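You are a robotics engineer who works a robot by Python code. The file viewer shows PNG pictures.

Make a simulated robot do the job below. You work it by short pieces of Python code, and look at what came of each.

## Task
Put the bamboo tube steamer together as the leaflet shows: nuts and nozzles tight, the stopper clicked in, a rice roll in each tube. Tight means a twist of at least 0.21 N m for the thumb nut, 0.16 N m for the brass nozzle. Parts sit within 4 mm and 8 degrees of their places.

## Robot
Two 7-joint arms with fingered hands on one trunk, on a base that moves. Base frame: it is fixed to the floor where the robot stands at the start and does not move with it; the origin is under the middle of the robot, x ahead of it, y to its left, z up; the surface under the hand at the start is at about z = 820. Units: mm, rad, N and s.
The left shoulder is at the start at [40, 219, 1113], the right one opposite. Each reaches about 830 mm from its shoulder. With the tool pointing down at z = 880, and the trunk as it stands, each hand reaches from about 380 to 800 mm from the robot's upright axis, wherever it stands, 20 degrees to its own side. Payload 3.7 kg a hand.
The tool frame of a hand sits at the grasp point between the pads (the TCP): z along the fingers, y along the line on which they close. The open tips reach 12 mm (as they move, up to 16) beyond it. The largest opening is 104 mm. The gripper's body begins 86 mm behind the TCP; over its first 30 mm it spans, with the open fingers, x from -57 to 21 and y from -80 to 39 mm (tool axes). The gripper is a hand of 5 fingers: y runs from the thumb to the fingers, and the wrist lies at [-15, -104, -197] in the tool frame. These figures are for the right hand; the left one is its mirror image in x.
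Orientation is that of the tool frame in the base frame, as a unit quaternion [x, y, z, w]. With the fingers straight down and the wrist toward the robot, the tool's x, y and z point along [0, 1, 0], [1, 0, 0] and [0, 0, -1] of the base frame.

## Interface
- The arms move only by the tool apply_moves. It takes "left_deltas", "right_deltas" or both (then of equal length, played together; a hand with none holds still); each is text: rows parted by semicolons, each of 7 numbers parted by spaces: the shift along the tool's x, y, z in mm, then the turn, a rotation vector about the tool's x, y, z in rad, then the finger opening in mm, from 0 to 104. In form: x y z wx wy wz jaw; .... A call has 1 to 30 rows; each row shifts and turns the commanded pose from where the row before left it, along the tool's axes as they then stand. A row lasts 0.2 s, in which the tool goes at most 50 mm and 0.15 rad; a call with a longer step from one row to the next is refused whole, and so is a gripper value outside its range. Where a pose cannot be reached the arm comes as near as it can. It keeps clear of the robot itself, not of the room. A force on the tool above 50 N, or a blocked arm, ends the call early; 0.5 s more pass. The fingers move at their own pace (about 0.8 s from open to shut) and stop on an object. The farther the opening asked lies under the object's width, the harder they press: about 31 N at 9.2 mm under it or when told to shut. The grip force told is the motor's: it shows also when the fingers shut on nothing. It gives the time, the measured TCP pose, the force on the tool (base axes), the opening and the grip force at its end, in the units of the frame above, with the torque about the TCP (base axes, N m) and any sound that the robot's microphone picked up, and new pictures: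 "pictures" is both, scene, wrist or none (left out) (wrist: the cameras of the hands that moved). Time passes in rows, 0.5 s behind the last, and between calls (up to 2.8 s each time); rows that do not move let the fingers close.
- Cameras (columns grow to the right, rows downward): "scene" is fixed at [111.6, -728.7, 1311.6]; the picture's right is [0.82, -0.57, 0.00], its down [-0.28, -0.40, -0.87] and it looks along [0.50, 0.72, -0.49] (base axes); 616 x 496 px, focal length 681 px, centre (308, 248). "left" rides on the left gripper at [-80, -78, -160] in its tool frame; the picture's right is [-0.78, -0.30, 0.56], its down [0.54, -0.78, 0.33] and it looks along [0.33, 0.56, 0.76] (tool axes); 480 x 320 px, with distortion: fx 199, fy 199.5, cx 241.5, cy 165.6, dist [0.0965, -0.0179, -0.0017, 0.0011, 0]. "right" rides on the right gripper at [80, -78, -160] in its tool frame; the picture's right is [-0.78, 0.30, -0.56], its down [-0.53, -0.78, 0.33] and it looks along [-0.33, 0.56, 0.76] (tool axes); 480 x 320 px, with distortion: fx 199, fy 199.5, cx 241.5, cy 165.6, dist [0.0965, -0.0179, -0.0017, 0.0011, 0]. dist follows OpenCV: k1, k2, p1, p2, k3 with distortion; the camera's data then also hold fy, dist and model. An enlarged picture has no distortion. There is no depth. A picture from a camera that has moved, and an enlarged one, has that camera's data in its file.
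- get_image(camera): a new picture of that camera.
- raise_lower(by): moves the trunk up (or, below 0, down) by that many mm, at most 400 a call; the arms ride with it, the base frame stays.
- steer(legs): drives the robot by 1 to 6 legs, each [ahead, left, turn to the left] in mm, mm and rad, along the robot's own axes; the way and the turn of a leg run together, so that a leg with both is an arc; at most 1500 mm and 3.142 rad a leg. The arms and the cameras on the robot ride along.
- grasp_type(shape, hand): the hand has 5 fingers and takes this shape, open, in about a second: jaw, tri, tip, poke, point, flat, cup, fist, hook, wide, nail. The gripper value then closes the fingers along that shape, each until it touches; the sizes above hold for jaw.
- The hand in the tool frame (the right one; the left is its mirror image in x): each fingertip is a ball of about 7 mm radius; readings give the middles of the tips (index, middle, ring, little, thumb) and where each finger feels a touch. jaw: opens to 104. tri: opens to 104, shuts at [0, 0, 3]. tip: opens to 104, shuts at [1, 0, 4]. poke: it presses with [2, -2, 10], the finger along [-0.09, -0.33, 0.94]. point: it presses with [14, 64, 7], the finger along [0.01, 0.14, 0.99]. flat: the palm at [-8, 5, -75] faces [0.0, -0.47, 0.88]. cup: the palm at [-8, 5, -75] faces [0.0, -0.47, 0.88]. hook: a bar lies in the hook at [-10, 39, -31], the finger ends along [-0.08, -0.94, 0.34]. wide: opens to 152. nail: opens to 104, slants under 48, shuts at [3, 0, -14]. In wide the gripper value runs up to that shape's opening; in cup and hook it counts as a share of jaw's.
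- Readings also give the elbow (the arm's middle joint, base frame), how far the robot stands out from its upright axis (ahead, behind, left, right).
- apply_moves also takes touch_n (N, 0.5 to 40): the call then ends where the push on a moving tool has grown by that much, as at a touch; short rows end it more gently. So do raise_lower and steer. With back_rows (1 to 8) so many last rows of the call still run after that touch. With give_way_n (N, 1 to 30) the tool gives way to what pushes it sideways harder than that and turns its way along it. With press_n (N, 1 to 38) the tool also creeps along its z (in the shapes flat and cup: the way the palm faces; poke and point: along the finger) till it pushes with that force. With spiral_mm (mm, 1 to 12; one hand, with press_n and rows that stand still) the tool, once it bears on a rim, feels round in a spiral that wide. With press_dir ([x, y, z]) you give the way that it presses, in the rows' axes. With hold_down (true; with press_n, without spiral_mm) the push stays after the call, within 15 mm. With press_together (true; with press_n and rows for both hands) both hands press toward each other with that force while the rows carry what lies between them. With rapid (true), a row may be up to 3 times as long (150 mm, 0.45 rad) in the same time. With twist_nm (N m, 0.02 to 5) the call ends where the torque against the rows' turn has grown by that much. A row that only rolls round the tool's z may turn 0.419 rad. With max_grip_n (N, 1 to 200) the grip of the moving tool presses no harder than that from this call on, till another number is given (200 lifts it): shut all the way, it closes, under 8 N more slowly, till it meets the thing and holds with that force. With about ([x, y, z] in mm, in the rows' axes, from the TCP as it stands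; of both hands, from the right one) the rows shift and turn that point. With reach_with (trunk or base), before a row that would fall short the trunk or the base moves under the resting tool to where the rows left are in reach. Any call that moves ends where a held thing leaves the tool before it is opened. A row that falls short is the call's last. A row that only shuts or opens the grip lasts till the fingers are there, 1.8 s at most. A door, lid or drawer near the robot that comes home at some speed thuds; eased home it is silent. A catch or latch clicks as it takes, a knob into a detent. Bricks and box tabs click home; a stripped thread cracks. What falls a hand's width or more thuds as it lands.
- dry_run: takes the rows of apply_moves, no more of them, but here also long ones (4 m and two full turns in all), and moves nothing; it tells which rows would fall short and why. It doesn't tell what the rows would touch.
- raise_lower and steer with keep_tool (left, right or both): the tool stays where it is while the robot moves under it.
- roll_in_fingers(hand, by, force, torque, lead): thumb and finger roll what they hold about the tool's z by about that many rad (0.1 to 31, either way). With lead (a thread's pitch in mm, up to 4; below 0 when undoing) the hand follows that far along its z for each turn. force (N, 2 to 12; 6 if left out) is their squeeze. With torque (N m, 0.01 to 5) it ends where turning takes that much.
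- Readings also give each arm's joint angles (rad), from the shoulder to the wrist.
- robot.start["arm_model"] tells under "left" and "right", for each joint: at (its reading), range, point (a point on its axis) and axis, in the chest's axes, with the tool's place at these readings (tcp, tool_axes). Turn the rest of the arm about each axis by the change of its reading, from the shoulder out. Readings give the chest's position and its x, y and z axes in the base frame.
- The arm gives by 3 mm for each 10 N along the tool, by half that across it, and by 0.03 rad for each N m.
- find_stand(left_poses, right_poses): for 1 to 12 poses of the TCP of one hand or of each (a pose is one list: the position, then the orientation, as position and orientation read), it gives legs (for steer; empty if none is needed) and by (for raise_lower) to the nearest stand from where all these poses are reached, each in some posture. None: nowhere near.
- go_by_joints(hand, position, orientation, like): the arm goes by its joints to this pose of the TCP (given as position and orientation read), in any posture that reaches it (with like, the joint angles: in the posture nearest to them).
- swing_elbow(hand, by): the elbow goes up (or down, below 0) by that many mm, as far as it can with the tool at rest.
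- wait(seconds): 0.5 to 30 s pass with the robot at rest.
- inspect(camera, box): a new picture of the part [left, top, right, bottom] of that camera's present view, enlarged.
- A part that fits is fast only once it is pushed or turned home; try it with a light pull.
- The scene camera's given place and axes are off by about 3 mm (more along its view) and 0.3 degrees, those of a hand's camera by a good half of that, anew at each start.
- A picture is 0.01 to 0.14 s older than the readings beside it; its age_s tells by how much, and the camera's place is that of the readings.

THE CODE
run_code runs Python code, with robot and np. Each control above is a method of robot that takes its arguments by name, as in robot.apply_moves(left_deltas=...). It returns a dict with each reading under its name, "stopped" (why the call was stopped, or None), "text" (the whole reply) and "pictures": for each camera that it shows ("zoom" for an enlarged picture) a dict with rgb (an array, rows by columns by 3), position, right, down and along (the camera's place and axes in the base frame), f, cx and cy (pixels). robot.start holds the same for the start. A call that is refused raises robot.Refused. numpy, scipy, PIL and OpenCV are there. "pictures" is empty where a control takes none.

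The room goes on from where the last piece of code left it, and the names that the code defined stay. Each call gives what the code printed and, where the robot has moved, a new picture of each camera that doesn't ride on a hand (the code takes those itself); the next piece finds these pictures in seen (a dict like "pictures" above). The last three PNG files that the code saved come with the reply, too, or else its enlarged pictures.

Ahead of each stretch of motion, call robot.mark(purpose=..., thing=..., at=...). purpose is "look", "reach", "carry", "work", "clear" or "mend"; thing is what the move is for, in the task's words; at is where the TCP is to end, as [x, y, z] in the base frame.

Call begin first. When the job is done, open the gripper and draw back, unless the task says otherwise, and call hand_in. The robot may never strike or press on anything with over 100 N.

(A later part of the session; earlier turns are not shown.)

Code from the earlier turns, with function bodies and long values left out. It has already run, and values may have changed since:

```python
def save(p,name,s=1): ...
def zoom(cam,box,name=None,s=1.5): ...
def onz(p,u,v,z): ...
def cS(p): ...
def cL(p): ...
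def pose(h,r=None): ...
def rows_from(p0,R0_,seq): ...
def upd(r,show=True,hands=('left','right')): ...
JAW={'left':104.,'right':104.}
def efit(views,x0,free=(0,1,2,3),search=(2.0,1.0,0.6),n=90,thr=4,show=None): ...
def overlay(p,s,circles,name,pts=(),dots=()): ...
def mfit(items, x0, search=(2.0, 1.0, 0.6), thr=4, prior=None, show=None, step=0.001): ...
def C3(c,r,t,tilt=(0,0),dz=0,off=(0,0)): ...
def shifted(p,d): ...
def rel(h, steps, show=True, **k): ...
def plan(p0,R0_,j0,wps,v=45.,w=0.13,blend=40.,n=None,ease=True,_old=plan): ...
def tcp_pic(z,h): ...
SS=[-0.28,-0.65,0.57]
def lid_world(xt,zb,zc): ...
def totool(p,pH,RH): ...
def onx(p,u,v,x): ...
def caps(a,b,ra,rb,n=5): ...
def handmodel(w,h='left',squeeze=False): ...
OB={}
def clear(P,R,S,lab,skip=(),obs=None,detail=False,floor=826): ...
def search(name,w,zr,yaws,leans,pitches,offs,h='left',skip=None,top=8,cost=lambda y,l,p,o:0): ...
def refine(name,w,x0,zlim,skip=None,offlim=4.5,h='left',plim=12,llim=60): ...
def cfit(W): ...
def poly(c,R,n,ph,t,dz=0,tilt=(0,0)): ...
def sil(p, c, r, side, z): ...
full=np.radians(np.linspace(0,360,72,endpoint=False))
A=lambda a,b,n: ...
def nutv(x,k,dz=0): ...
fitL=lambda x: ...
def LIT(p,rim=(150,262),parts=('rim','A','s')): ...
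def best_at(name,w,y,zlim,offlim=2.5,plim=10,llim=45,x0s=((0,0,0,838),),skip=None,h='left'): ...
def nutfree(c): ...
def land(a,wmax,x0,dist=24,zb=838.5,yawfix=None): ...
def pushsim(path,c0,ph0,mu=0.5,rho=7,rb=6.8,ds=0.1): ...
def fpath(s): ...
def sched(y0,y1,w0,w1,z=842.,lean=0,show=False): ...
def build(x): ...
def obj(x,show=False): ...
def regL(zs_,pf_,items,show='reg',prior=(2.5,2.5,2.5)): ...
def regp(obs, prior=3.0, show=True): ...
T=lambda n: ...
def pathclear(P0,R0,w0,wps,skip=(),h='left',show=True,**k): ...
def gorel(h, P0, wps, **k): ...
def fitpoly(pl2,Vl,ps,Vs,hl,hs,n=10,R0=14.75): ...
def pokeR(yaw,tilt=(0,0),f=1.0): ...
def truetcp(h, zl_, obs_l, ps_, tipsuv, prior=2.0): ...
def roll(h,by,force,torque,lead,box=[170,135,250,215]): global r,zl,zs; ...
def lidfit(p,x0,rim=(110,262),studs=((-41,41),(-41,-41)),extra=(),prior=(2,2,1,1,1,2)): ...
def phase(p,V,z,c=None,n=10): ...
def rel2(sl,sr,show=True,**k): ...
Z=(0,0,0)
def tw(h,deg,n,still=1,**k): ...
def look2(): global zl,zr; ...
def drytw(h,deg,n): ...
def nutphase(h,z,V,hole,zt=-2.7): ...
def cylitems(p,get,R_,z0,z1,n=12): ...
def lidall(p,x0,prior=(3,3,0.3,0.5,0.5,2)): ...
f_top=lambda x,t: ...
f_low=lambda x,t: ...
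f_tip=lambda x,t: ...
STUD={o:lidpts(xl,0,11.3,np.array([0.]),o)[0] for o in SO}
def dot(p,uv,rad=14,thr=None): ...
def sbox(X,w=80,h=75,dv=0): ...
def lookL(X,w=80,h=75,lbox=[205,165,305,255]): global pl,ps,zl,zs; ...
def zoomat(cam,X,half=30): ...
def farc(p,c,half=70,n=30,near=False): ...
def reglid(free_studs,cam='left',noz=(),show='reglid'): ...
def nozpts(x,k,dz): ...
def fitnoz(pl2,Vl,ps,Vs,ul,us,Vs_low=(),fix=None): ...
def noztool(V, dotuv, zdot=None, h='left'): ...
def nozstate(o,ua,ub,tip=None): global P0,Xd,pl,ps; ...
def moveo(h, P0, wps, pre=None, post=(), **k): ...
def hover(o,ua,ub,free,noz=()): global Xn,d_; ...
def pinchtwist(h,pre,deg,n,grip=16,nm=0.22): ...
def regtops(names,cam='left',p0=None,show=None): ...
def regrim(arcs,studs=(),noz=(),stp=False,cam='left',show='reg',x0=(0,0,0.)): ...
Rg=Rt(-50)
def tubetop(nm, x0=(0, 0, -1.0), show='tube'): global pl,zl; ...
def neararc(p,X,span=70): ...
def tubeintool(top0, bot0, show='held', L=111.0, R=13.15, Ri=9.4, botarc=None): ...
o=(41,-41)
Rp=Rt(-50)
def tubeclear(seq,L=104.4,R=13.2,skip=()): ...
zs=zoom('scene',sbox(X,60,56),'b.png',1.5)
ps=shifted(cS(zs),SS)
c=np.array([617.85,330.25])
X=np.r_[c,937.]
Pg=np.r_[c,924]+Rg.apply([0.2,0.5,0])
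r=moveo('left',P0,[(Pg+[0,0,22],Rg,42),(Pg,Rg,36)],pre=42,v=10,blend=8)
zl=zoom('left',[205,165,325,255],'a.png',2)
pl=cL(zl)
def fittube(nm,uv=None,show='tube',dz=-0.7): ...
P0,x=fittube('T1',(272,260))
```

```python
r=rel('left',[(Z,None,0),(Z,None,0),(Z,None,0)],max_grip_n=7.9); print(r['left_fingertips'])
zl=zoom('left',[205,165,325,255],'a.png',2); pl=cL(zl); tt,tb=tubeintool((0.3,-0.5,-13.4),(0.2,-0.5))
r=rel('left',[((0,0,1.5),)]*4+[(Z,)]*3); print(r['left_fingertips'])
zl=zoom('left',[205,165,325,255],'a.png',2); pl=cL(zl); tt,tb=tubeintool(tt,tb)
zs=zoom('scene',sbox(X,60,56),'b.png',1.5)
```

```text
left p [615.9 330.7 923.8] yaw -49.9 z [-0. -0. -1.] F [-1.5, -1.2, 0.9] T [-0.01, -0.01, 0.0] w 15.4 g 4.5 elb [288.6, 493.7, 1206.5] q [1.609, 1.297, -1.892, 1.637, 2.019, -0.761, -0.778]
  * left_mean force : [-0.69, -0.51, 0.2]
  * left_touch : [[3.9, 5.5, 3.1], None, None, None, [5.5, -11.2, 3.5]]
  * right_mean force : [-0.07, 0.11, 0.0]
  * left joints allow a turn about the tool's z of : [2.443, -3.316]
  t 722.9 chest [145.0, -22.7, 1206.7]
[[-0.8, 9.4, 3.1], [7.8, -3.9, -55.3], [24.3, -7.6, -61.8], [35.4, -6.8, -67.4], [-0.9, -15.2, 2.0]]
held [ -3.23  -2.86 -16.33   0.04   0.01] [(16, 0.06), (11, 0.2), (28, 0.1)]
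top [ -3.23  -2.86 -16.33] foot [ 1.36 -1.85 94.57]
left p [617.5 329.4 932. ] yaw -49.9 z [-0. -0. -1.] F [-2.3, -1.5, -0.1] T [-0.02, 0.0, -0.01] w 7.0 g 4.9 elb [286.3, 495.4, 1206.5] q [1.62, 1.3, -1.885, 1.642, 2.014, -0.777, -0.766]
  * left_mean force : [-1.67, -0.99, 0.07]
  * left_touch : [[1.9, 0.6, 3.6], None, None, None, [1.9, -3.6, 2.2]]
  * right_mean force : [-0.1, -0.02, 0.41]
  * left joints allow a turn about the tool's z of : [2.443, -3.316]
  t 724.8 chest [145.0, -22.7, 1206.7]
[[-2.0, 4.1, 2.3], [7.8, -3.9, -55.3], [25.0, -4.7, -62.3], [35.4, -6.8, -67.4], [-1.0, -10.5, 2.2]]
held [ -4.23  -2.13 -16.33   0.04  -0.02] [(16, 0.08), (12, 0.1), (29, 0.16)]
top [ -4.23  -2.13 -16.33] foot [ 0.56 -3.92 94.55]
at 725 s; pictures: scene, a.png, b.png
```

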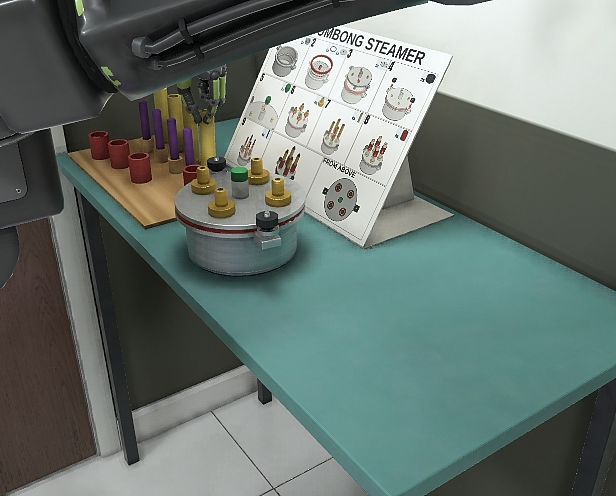

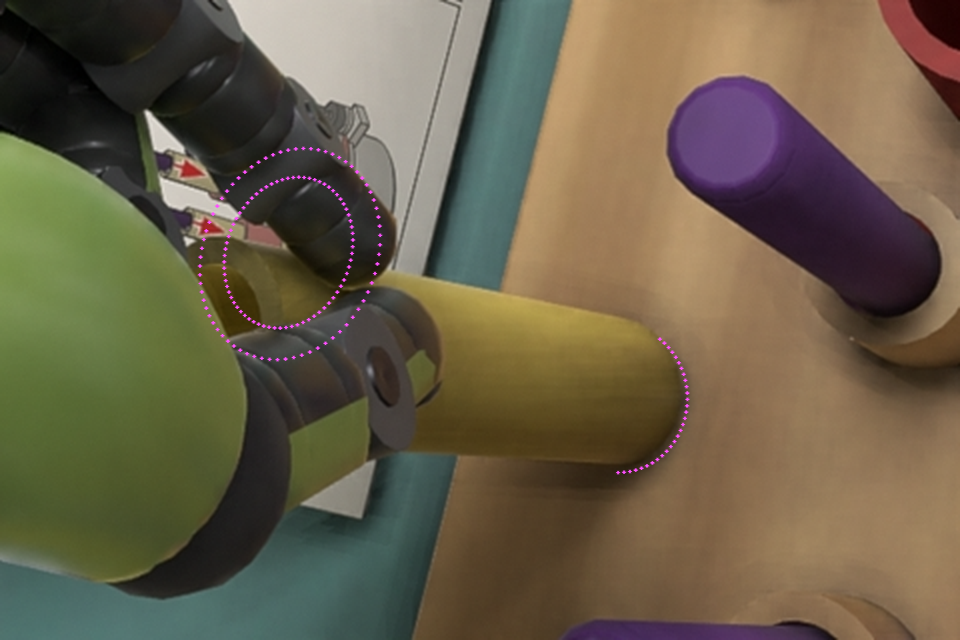

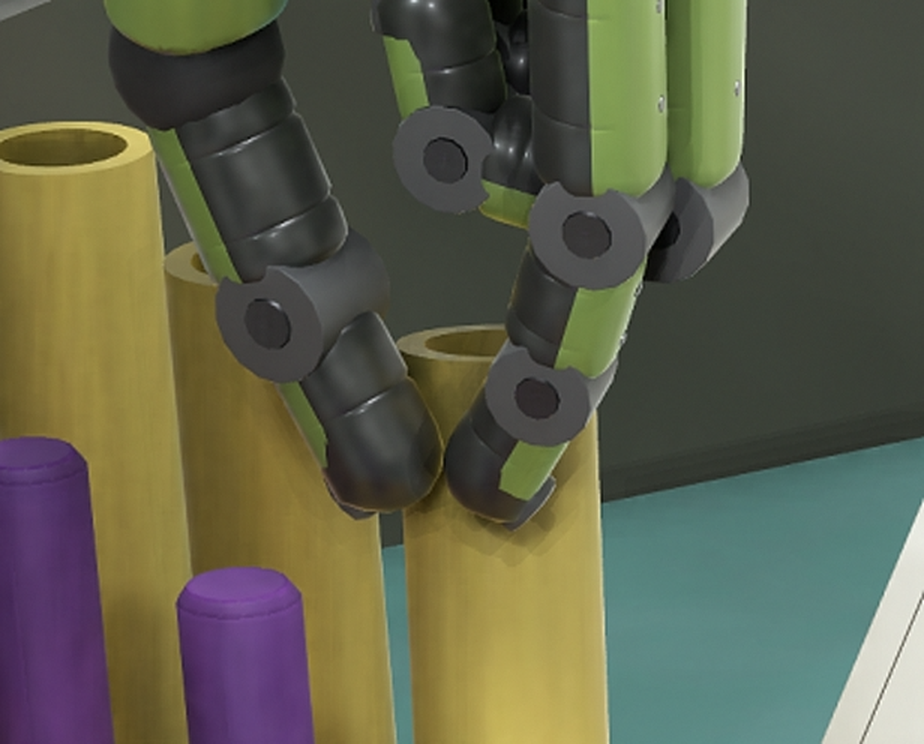

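```python
robot.mark(purpose='mend',thing='bamboo tube',at=[617,330,965])
JAW['left']=7
r=rel('left',[(Z,None,42),(Z,None,42),((0,0,10),None,42),((0,0,15),None,42),((0,0,8),None,42)])
r=robot.grasp_type(shape='tri',hand='left'); JAW['left']=104; upd(r,hands=('left',)); print(r['left_fingertips'])
zl=zoom('left',[150,90,360,260],'a.png',2); pl=cL(zl)
zs=zoom('scene',sbox(X+[0,0,25],120,100),'b.png',1.5); ps=shifted(cS(zs),SS)
xs=efit([ps],[*X,13.15],free=(0,1),show='scene top')
```

```text
left p [616.3 331.2 963.5] yaw -49.9 z [ 0. -0. -1.] F [-0.2, 0.5, -0.8] T [-0.03, 0.0, 0.0] w 43.3 g 0.1 elb [279.6, 496.8, 1215.0] q [1.676, 1.321, -1.843, 1.665, 1.993, -0.86, -0.716]
  * left joints allow a turn about the tool's z of : [2.443, -3.316]
  t 726.8 chest [145.3, -22.5, 1206.7]
left p [616.3 331.  963. ] yaw -49.9 z [-0. -0. -1.] F [0.4, -0.3, -0.2] T [0.01, -0.04, -0.02] w 95.0 g 0.1 elb [278.3, 497.5, 1212.3] q [1.674, 1.321, -1.843, 1.665, 1.993, -0.86, -0.716]
  t 727.7 chest [145.4, -22.4, 1206.7]
[[-8.3, 55.9, 3.8], [8.4, 52.8, 4.4], [24.9, -6.9, -55.0], [36.3, -7.7, -61.3], [0.1, -58.0, 2.1]]
scene top [620.73 331.8  937.    13.15] n [89] med 0.03 in 0.99
at 728 s; pictures: scene, a.png, b.png
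```

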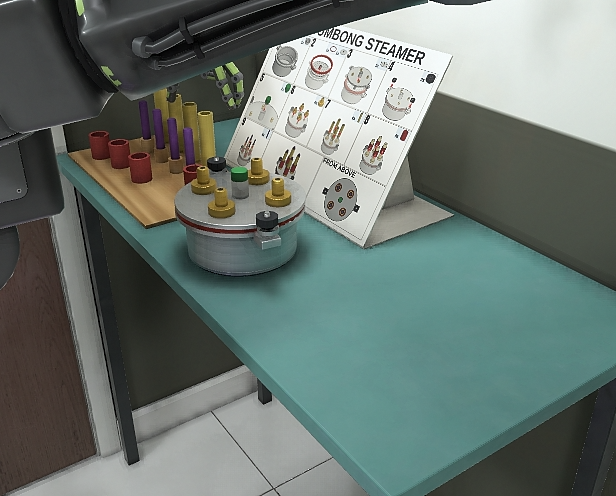

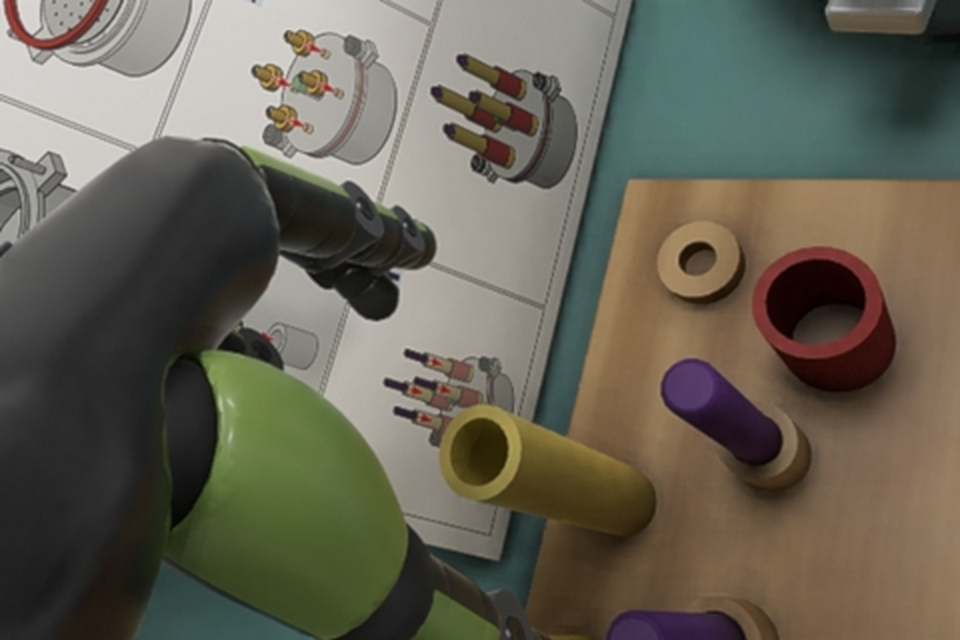

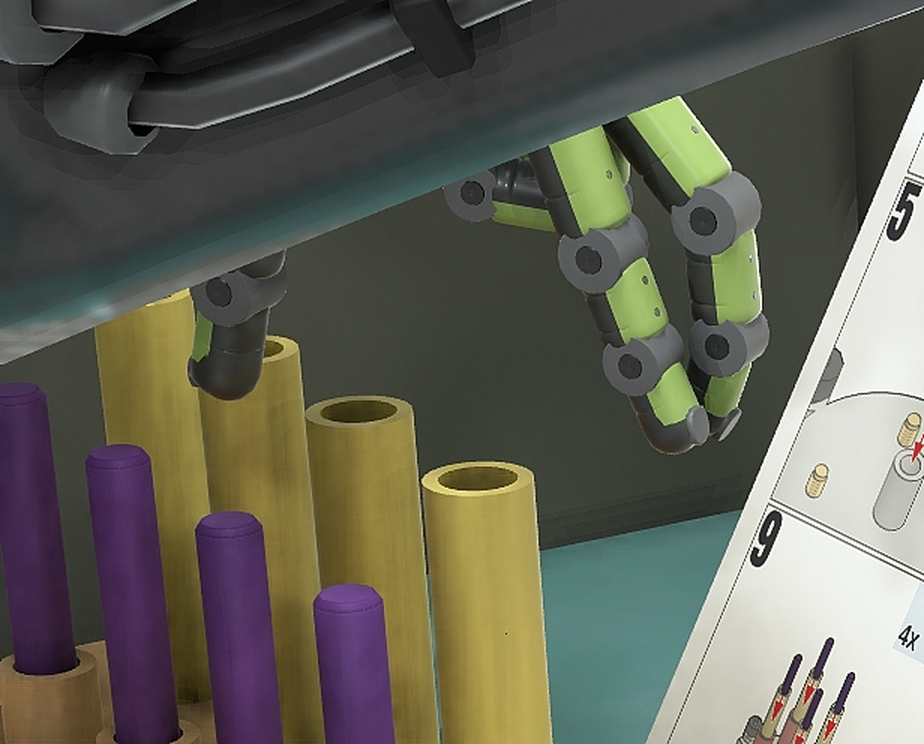

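```python
zl=zoom('left',[205,165,345,265],'a.png',2); pl=cL(zl)
d_=regtops(['S1','T2'],show='tops'); plc=shifted(pl,d_); P0=tcp_pic(zl,'left')+d_; print(P0)
Xt=efit([ps,plc],[620.7,331.8,937,13.15],free=(0,1,2),show='top')
B=np.array([620,331.5,826.]); a=np.degrees(np.arctan2(plc['position'][1]-B[1],plc['position'][0]-B[0]))
Xb=efit([(plc,(a-70,a+70))],[*B,13.15],free=(0,1),show='foot')
overlay(plc,2,[(*Xt,),(*Xb,)],'a.png')
```

```text
tops [-2.71 -1.22  2.52] [(32, 0.26), (36, 0.06), (10, 0.13), (4, 0.31)]
[614.48 329.47 966.34]
top [620.35 331.13 937.24  13.15] n [89, 54] med 0.05 in 0.94
foot [618.73 331.43 826.    13.15] n [33] med 0.05 in 0.91
at 728 s; pictures: a.png
```

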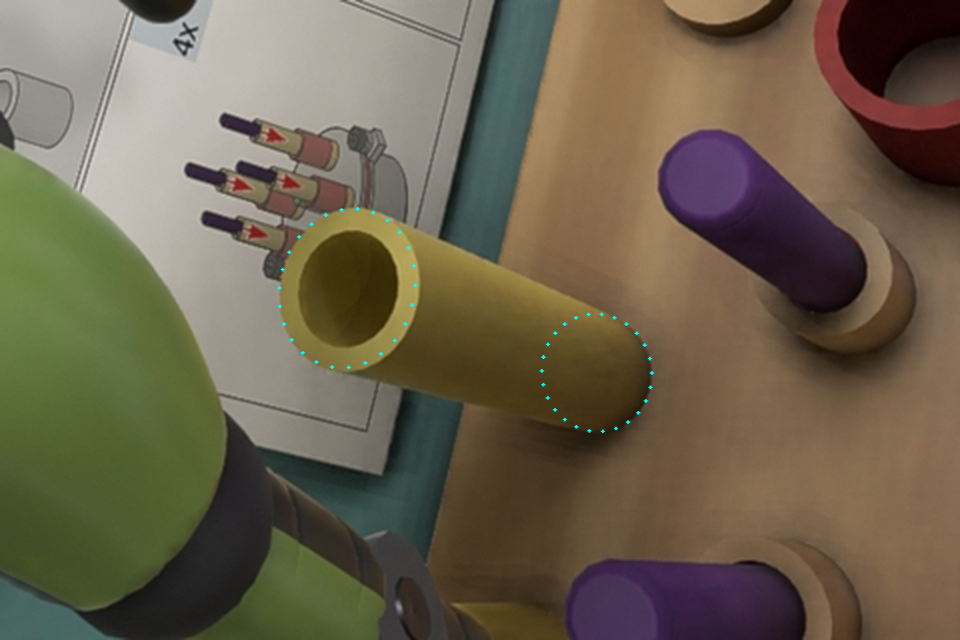

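```python
c=np.array([620.7,331.8]); OB['T1']=(*c,13.15,937); X=np.r_[c,937.]
P0,x=fittube('T1',(349,288)); print(P0,P0-pose('left')[0])
plc=shifted(pl,x)
overlay(plc,2,[(*X,13.15),(*c,826,13.15),(*OB['R1'][:2],926.6,6),(*OB['S1'][:2],872,18.5),(*OB['H1'][:2],853,13.05)],'a.png')
```

```text
tube [ 0.76 -0.84 -1.89] [(35, 0.04), (36, 0.02), (28, 0.06)]
[617.95 329.85 961.93] [ 1.65 -1.15 -1.07]
at 728 s; pictures: a.png
```

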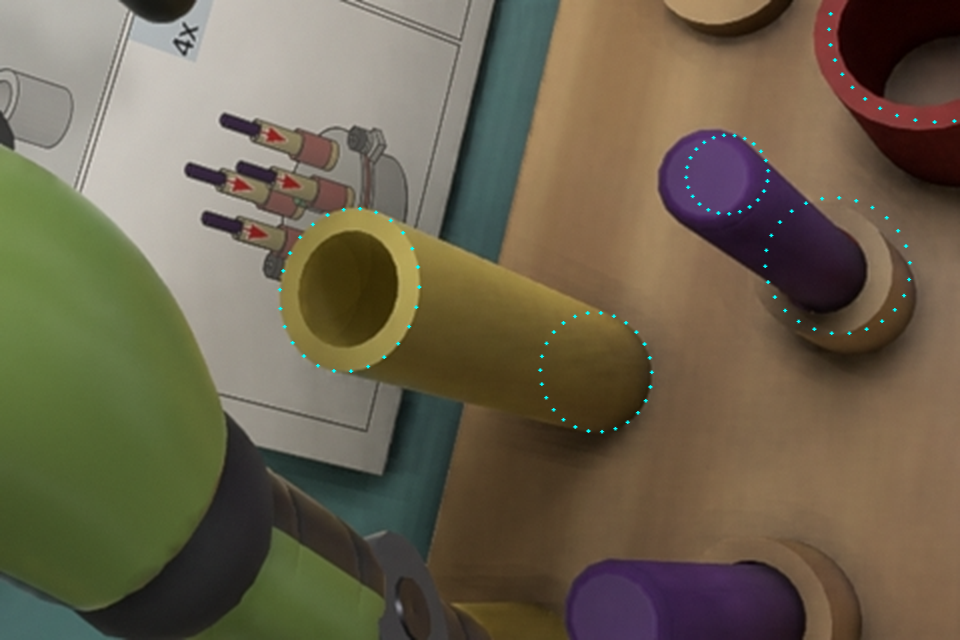

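```python
Pg=np.r_[c,925]+Rg.apply([0,-0.6,0]); R0=pose('left')[1]
robot.mark(purpose='reach',thing='bamboo tube',at=Pg.round(1).tolist())
seq=[(P0+(Pg-P0)*[.4,.4,.08],R0,70),(P0+(Pg-P0)*[.8,.8,.2],R0,44),(P0+(Pg-P0)*[1,1,.35],R0,42),(P0+(Pg-P0)*[1,1,.6],Rg,42),(P0+(Pg-P0)*[1,1,.85],Rg,42),(Pg,Rg,38)]
r=robot.apply_moves(left_deltas=rows_from(P0,R0,seq)); JAW['left']=38; upd(r,hands=('left',)); print(r['left_fingertips'])
zl=zoom('left',[205,165,325,255],'a.png',2); pl=cL(zl)
zs=zoom('scene',sbox(X+[0,0,15],90,80),'b.png',1.5); ps=shifted(cS(zs),SS)
P0,x=fittube('T1',(278,262)); print(P0,'top in tool',pose('left')[1].inv().apply(X-P0))
```

```text
left p [618.8 332.8 927.4] yaw -49.9 z [ 0.    0.01 -1.  ] F [0.1, 0.4, 0.1] T [0.03, 0.0, 0.05] w 39.7 g 0.2 elb [288.1, 494.6, 1207.7] q [1.62, 1.293, -1.897, 1.628, 2.019, -0.766, -0.782]
  * left joints allow a turn about the tool's z of : [2.443, -3.316]
  t 729.6 chest [143.5, -24.5, 1207.6]
[[-7.9, 25.9, 3.8], [9.3, 27.0, 4.5], [25.4, -6.2, -56.5], [36.2, -7.7, -62.2], [-0.5, -27.1, 3.3]]
tube [ 0.53 -0.37 -1.79] [(35, 0.07), (34, 0.03), (29, 0.05)]
[620.13 332.14 926.02] top in tool [  0.29   0.62 -10.98]
at 730 s; pictures: scene, a.png, b.png
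```

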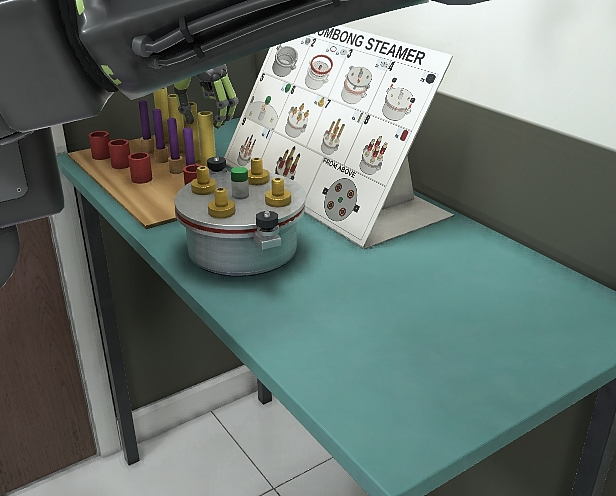

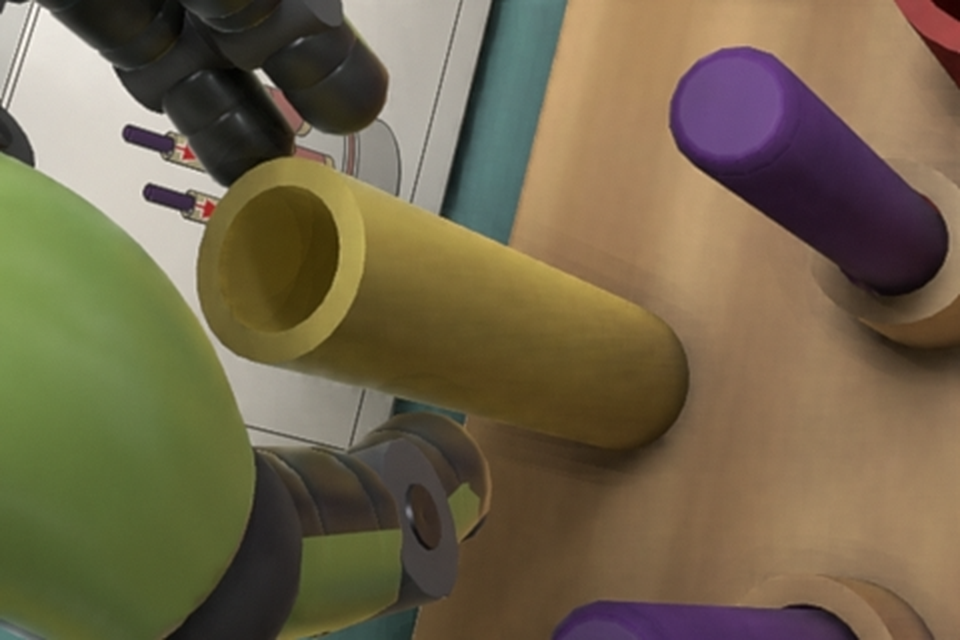

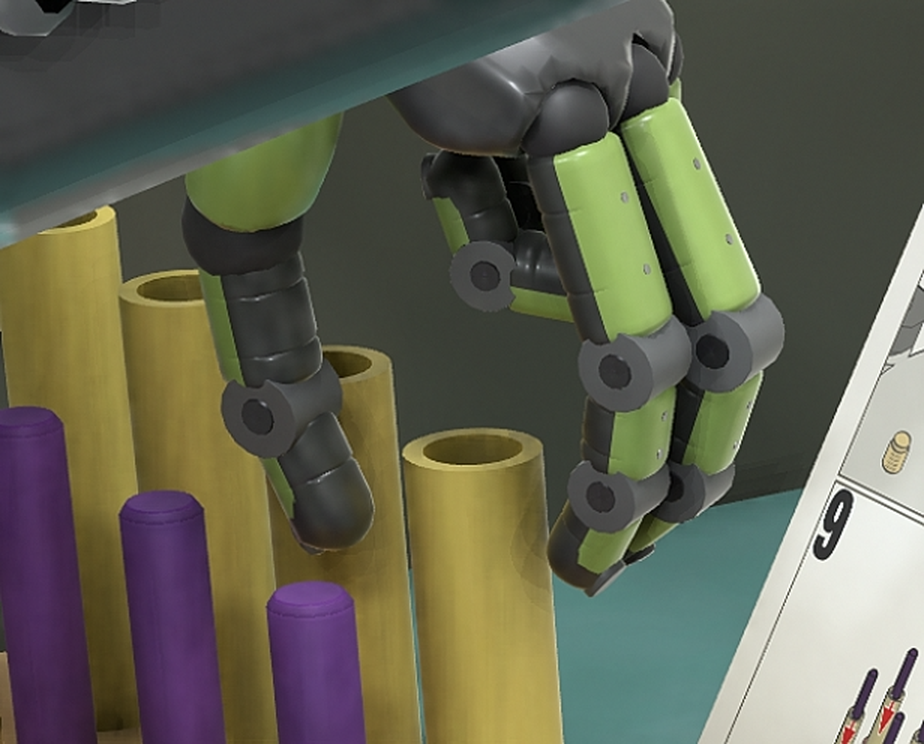

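```python
r=rel('left',[(Z,None,0),(Z,None,0),(Z,None,0)],max_grip_n=6); print(r['left_fingertips'])
zl=zoom('left',[205,165,325,255],'a.png',2); pl=cL(zl); tt,tb=tubeintool((0.3,0.3,-11),(0.3,0.6))
zs=zoom('scene',sbox(X+[0,0,15],90,80),'b.png',1.5)
```

```text
left p [618.9 332.9 927.5] yaw -49.9 z [ 0.    0.01 -1.  ] F [0.5, -0.3, -0.2] T [0.0, 0.02, 0.01] w 21.0 g 6.2 elb [288.1, 494.6, 1207.7] q [1.62, 1.293, -1.897, 1.628, 2.019, -0.766, -0.782]
  * left_mean force : [0.01, 0.13, -0.23]
  * left_touch : [[-6.8, 9.9, 4.4], [6.8, 12.3, 3.2], None, None, [1.1, -13.1, 3.1]]
  * right_mean force : [0.18, 0.13, -0.03]
  * left joints allow a turn about the tool's z of : [2.443, -3.316]
  t 731.5 chest [143.5, -24.5, 1207.6]
[[-8.2, 15.1, 4.1], [8.7, 17.0, 3.2], [24.9, -6.7, -62.9], [35.8, -8.0, -68.6], [0.6, -17.6, 2.4]]
held [  0.44  -0.58 -11.62   0.     0.  ] [(35, 0.04), (35, 0.03), (28, 0.04)]
top [  0.44  -0.58 -11.62] foot [ 0.65 -0.17 99.38]
at 731 s; pictures: scene, a.png, b.png
```

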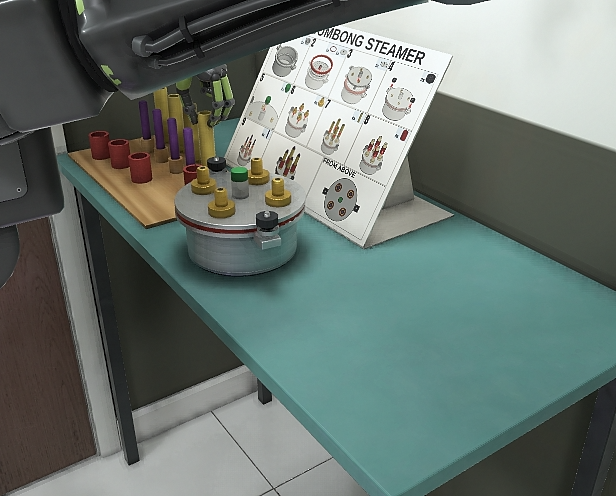

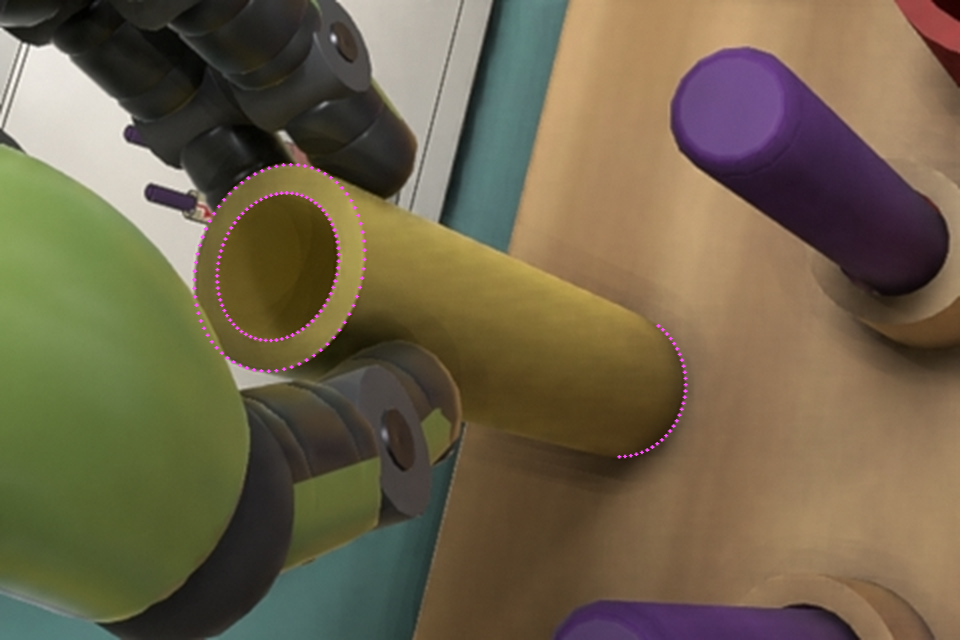

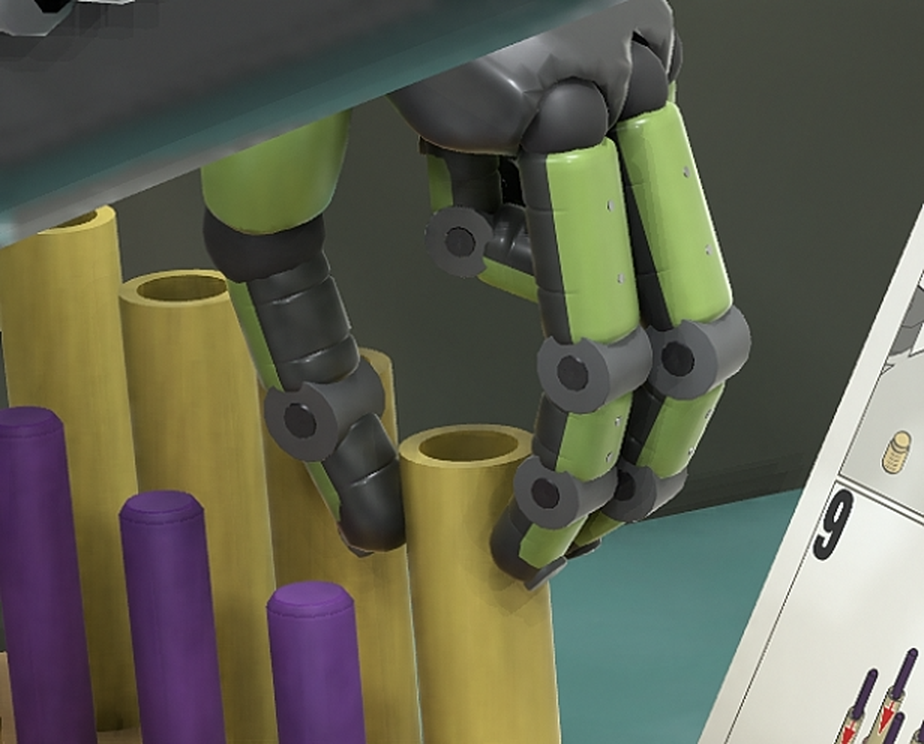

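```python
robot.mark(purpose='carry',thing='bamboo tube',at=[*STUD[o][:2].round(1).tolist(),1019])
r=rel('left',[((0,0,dz),) for dz in (3,7,12,15,12,6)]); print(r['left_fingertips']); P0=P0+[0,0,55]
zl=zoom('left',[205,165,345,265],'a.png',2); pl=cL(zl); tt,tb=tubeintool(tt,tb)
zs=zoom('scene',sbox(X-[0,0,40],100,100),'b.png',1.5)
```

```text
left p [618.4 333.2 981.4] yaw -49.9 z [ 0.01  0.01 -1.  ] F [0.3, -0.7, 0.4] T [-0.01, -0.01, 0.01] w 21.0 g 5.9 elb [279.8, 497.0, 1219.1] q [1.712, 1.321, -1.829, 1.662, 1.988, -0.908, -0.696]
  * left_touch : [[-6.6, 10.0, 4.8], [7.0, 12.1, 3.2], None, None, [0.6, -13.0, 2.4]]
  * left joints allow a turn about the tool's z of : [2.443, -3.316]
  t 733.0 chest [143.4, -24.5, 1207.6]
[[-8.2, 15.1, 4.1], [8.7, 17.0, 3.2], [24.9, -5.0, -65.5], [37.3, -5.6, -69.7], [0.6, -17.6, 2.4]]
held [  0.48  -0.49 -11.59   0.     0.  ] [(34, 0.05), (36, 0.02), (27, 0.05)]
top [  0.48  -0.49 -11.59] foot [ 0.97 -0.47 99.41]
at 733 s; pictures: scene, a.png, b.png
```

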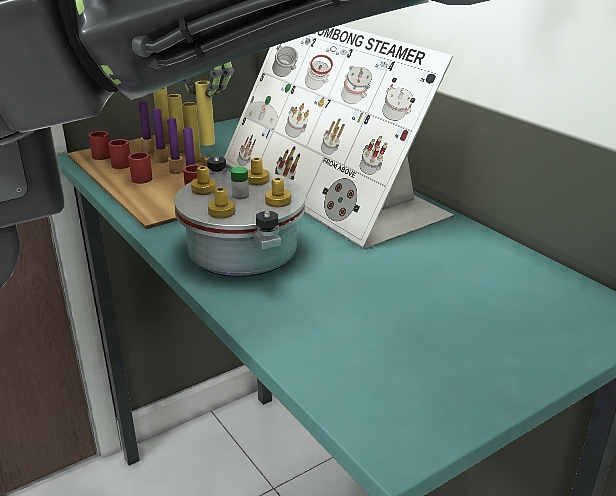

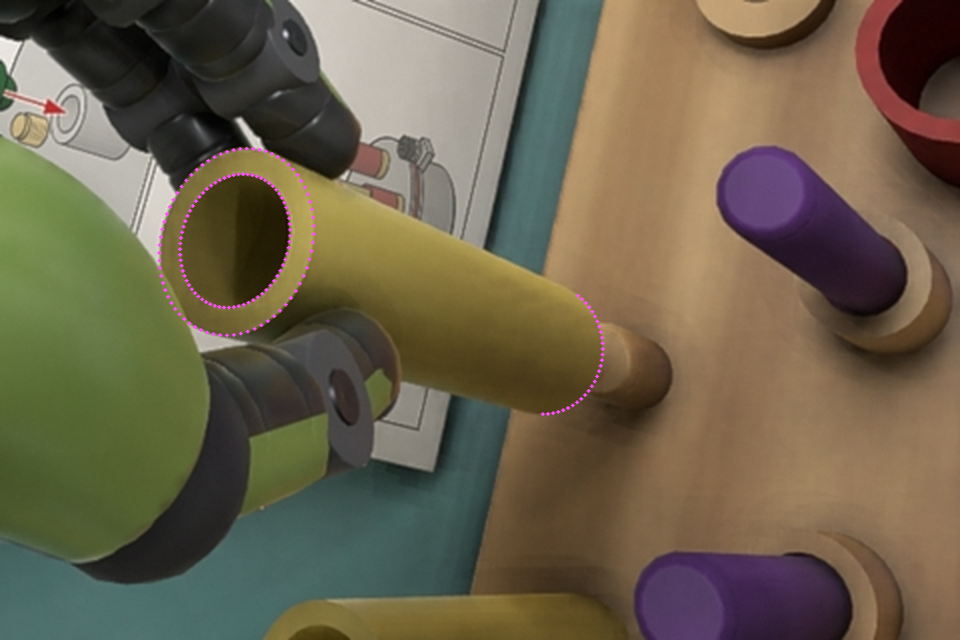

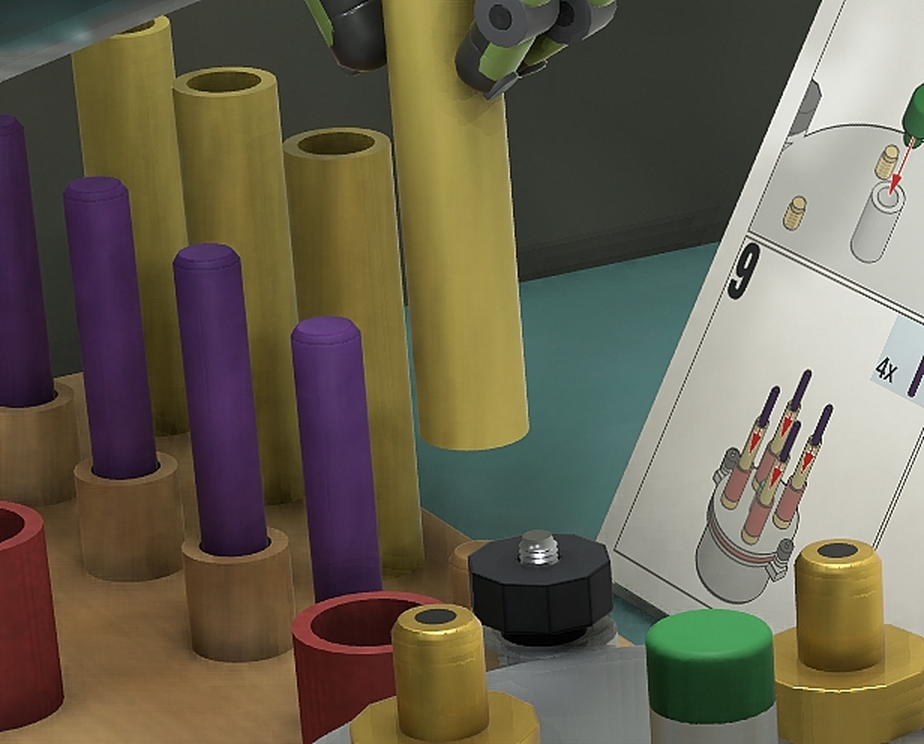

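```python
OB['P1']=(*c,8.6,855); OB.pop('T1'); R0=pose('left')[1]
Pp=np.r_[STUD[o][:2],941.8+9]-Rp.apply(tb)
wps=[(np.array([603,215,1056]),Rp,0),(np.array([567,14,1063]),Rp,0),(Pp,Rp,0)]
seq=plan(P0,R0,0,wps,v=32,blend=25); print(tubeclear(seq,L=99.4))
r=robot.apply_moves(left_deltas=rows_from(P0,R0,seq)); upd(r,hands=('left',)); print(r['left_fingertips'])
zl=zoom('left',[205,165,345,265],'a.png',2); pl=cL(zl); tt,tb=tubeintool(tt,tb)
zs=zoom('scene',sbox(np.r_[STUD[o][:2],948]),'b.png',1.5); ps=shifted(cS(zs),SS)
```

```text
[('P1', 'held', 32.7), ('R1', 'held', 27.3), ('R1', 'held', 28.9), ('R1', 'held', 42.3), ('R1', 'held', 64.6), ('earA', 'held', 52.7), ('earA', 'held', 39.3), ('earA', 'held', 36.1), ('Z4141', 'held', 22.0), ('Z4141', 'held', 19.1), ('Z4141', 'held', 22.2), ('Z41-41', 'held', 21.6), ('Z41-41', 'held', 15.1), ('Z41-41', 'held', 8.8)]
STOPPED: stopped in row 5 (left hand): the held thing left the tool; the commanded pose is now the measured one
left p [ 610.5  277.7 1017.6] yaw -50.4 z [ 0.  0. -1.] F [0.0, -0.6, -0.2] T [0.0, 0.0, 0.0] w 7.2 g 0.0 elb [288.7, 494.9, 1226.1] q [1.808, 1.283, -1.831, 1.805, 1.897, -0.929, -0.464]
  * left joints allow a turn about the tool's z of : [2.618, -3.142]
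  * stopped in row 5 (left hand) : the held thing left the tool; the commanded pose is now the measured one
  t 734.3 chest [145.0, -23.2, 1208.1]
[[-8.9, 8.8, 3.6], [8.8, 10.0, 4.1], [24.7, -6.8, -55.8], [36.0, -7.8, -62.0], [0.1, -12.3, 3.4]]
held [ 1.97  0.95 -9.83 -0.01 -0.01] [(13, 0.14), (17, 0.11), (20, 0.08)]
top [ 1.97  0.95 -9.83] foot [  0.82  -0.63 101.15]
at 734 s; pictures: scene, a.png, b.png
```

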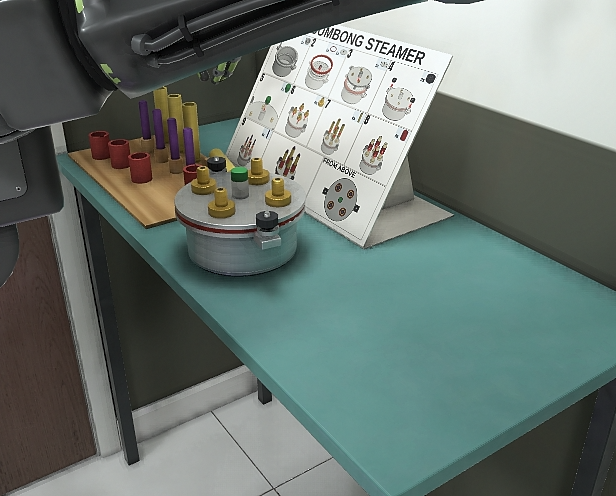

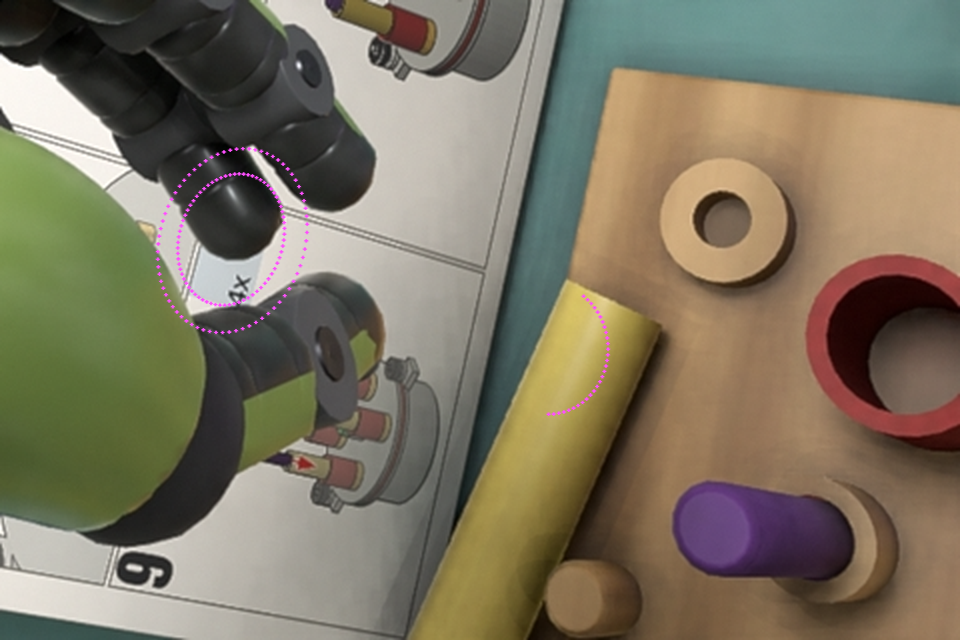

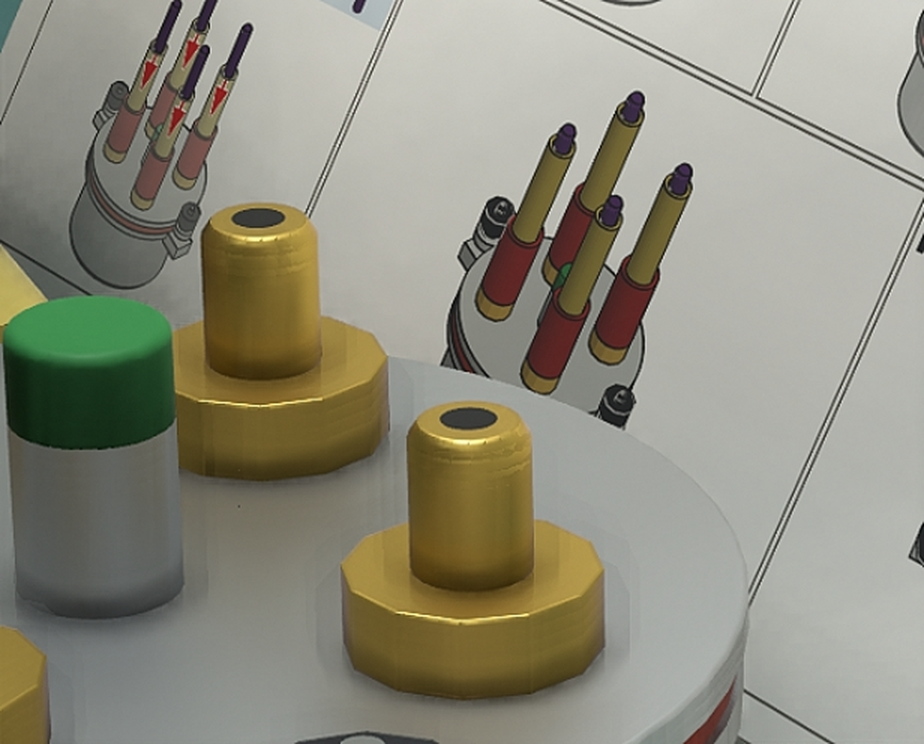

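```python
print(rows_from(P0,R0,seq).replace('; ','\n'))
print(r['text'].split('left_elbow')[0]); print(r['text'].split('chest axes')[1])
p=cL(robot.get_image(camera='left')['pictures']['left']); save(p,'a.png',2)
zs=zoom('scene',[120,70,270,200],'b.png',1.5)
```

```text
-7.38 6.59 -6.34 0.00007 -0.00069 0.00019 0.0
-14.77 13.19 -12.68 0.00014 -0.00138 0.00039 0.0
-18.47 16.49 -15.82 0.00018 -0.00172 0.00049 0.0
-18.49 16.49 -15.80 0.00018 -0.00172 0.00049 0.0
-18.67 16.61 -15.45 0.00018 -0.00168 0.00048 0.0
-21.06 18.14 -9.10 0.00010 -0.00094 0.00027 0.0
-22.49 18.81 -1.66 0.00001 -0.00008 0.00002 0.0
-22.55 18.82 -1.01 0.00000 0.00000 0.00000 0.0
-22.55 18.82 -1.01 0.00000 0.00000 0.00000 0.0
-22.55 18.82 -1.01 0.00000 0.00000 0.00000 0.0
-22.55 18.82 -1.01 0.00000 0.00000 0.00000 0.0
-22.57 18.78 -0.36 0.00000 0.00000 -0.00000 0.0
-14.55 11.69 5.41 -0.00000 -0.00000 0.00000 0.0
-5.98 4.51 6.24 0.00000 0.00000 0.00000 0.0
time_s: 734.3
left_position: [610.5, 277.7, 1017.6]
left_orientation: [0.941, 0.339, 0.0, 0.0]
left_ft_force: [0.0, -0.6, -0.2]
left_wrist_torque: [0.0, 0.0, 0.0]
left_gripper_width: 7.2
left_grasp_force: 0.0
left_shape: tri
left_fingertips: [[-8.9, 8.8, 3.6], [8.8, 10.0, 4.1], [24.7, -6.8, -55.8], [36.0, -7.8, -62.0], [0.1, -12.3, 3.4]]
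left_joint angles: [1.808, 1.283, -1.831, 1.805, 1.897, -0.929, -0.464]

: [[1.0, -0.0014, -0.0022], [0.0014, 1.0, -0.0017], [0.0022, 0.0017, 1.0]]
stopped in row 5 (left hand): the held thing left the tool; the commanded pose is now the measured one
at 734 s; pictures: a.png, b.png
```

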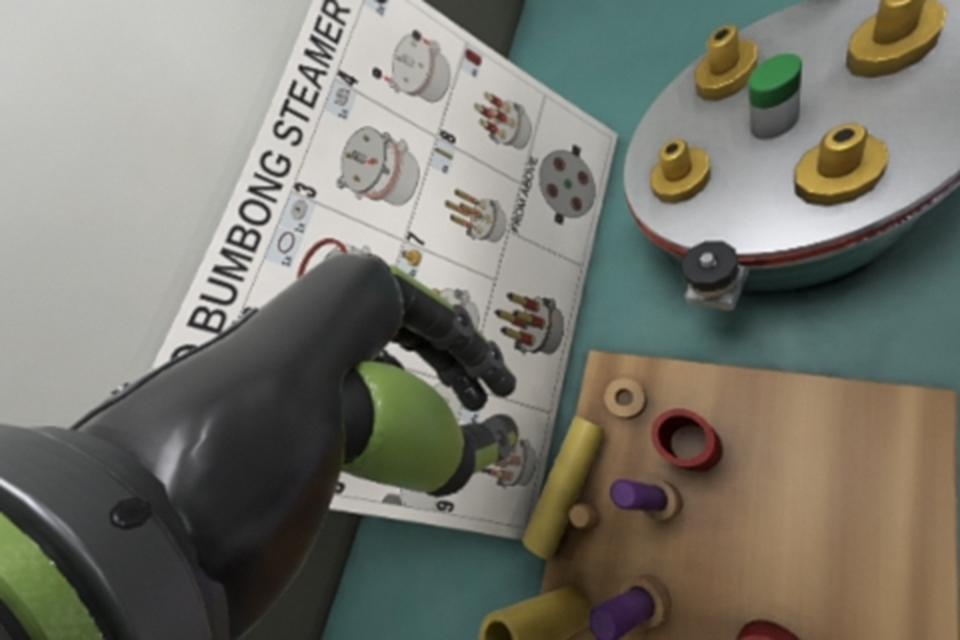

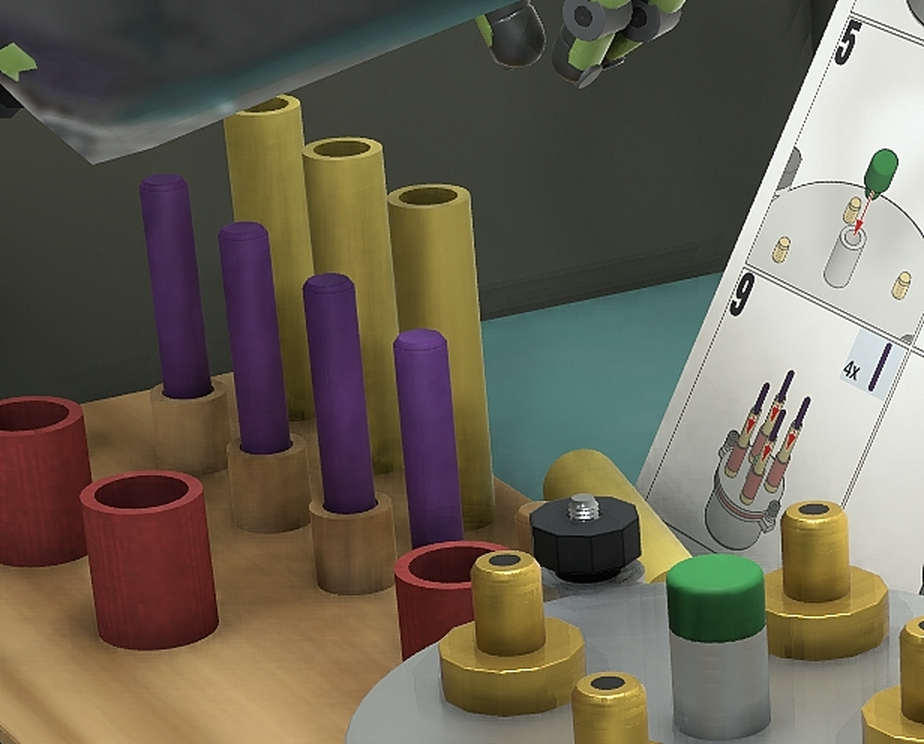

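```python
zs=zoom('scene',[80,75,230,200],'b.png',1.5); ps=shifted(cS(zs),SS)
new={}
for n in ['T2','T3','T4','S1','S2','S3','S4','R1','R2','R3','R4']:
    x,y,rr,z_=OB[n]; p=shifted(cS(zoom('scene',sbox(np.array([x,y,z_]),44,36))),SS)
    rad={'T':13.15,'S':18.5,'R':5.9}[n[0]]
    arc=(60,240) if n=='S1' else None
    try:
        f=efit([p if arc is None else (p,arc)],[x+1.5,y+0.8,z_,rad],free=(0,1),search=(3,1.5,.8,.5),show=n); new[n]=f; print('   moved',(f[:2]-[x,y]).round(1))
    except Exception as e: print(n,e)
overlay(ps,1.5,[tuple(f) for f in new.values()],'b.png')
zl=zoom('left',[250,185,370,290],'a.png',2); pl=cL(zl)
```

```text
T2 [620.78 395.91 937.    13.15] n [88] med 0.02 in 0.99
   moved [2.4 1.6]
T3 [620.22 459.65 937.    13.15] n [88] med 0.03 in 1.00
   moved [1.8 1.6]
T4 [619.46 523.27 937.    13.15] n [66] med 0.03 in 0.94
   moved [1.1 1.4]
S1 [557.67 258.24 872.    18.5 ] n [45] med 0.02 in 1.00
   moved [3.3 1.9]
S2 [503.52 365.8  872.    18.5 ] n [90] med 0.04 in 1.00
   moved [2.3 0.4]
S3 [498.2  450.31 872.    18.5 ] n [90] med 0.04 in 1.00
   moved [0.9 0.5]
S4 [483.73 515.47 872.    18.5 ] n [89] med 0.05 in 1.00
   moved [1.1 0.1]
R1 [571.37 303.09 926.6    5.9 ] n [60] med 0.08 in 0.98
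   moved [3.2 2.5]
R2 [571.09 366.95 926.6    5.9 ] n [64] med 0.07 in 0.91
   moved [2.9 2.4]
R3 [570.75 430.92 926.6    5.9 ] n [62] med 0.07 in 0.95
   moved [2.5 2.5]
R4 [570.16 494.62 926.6    5.9 ] n [83] med 0.05 in 0.88
   moved [2.  2.4]
at 734 s; pictures: b.png, a.png
```

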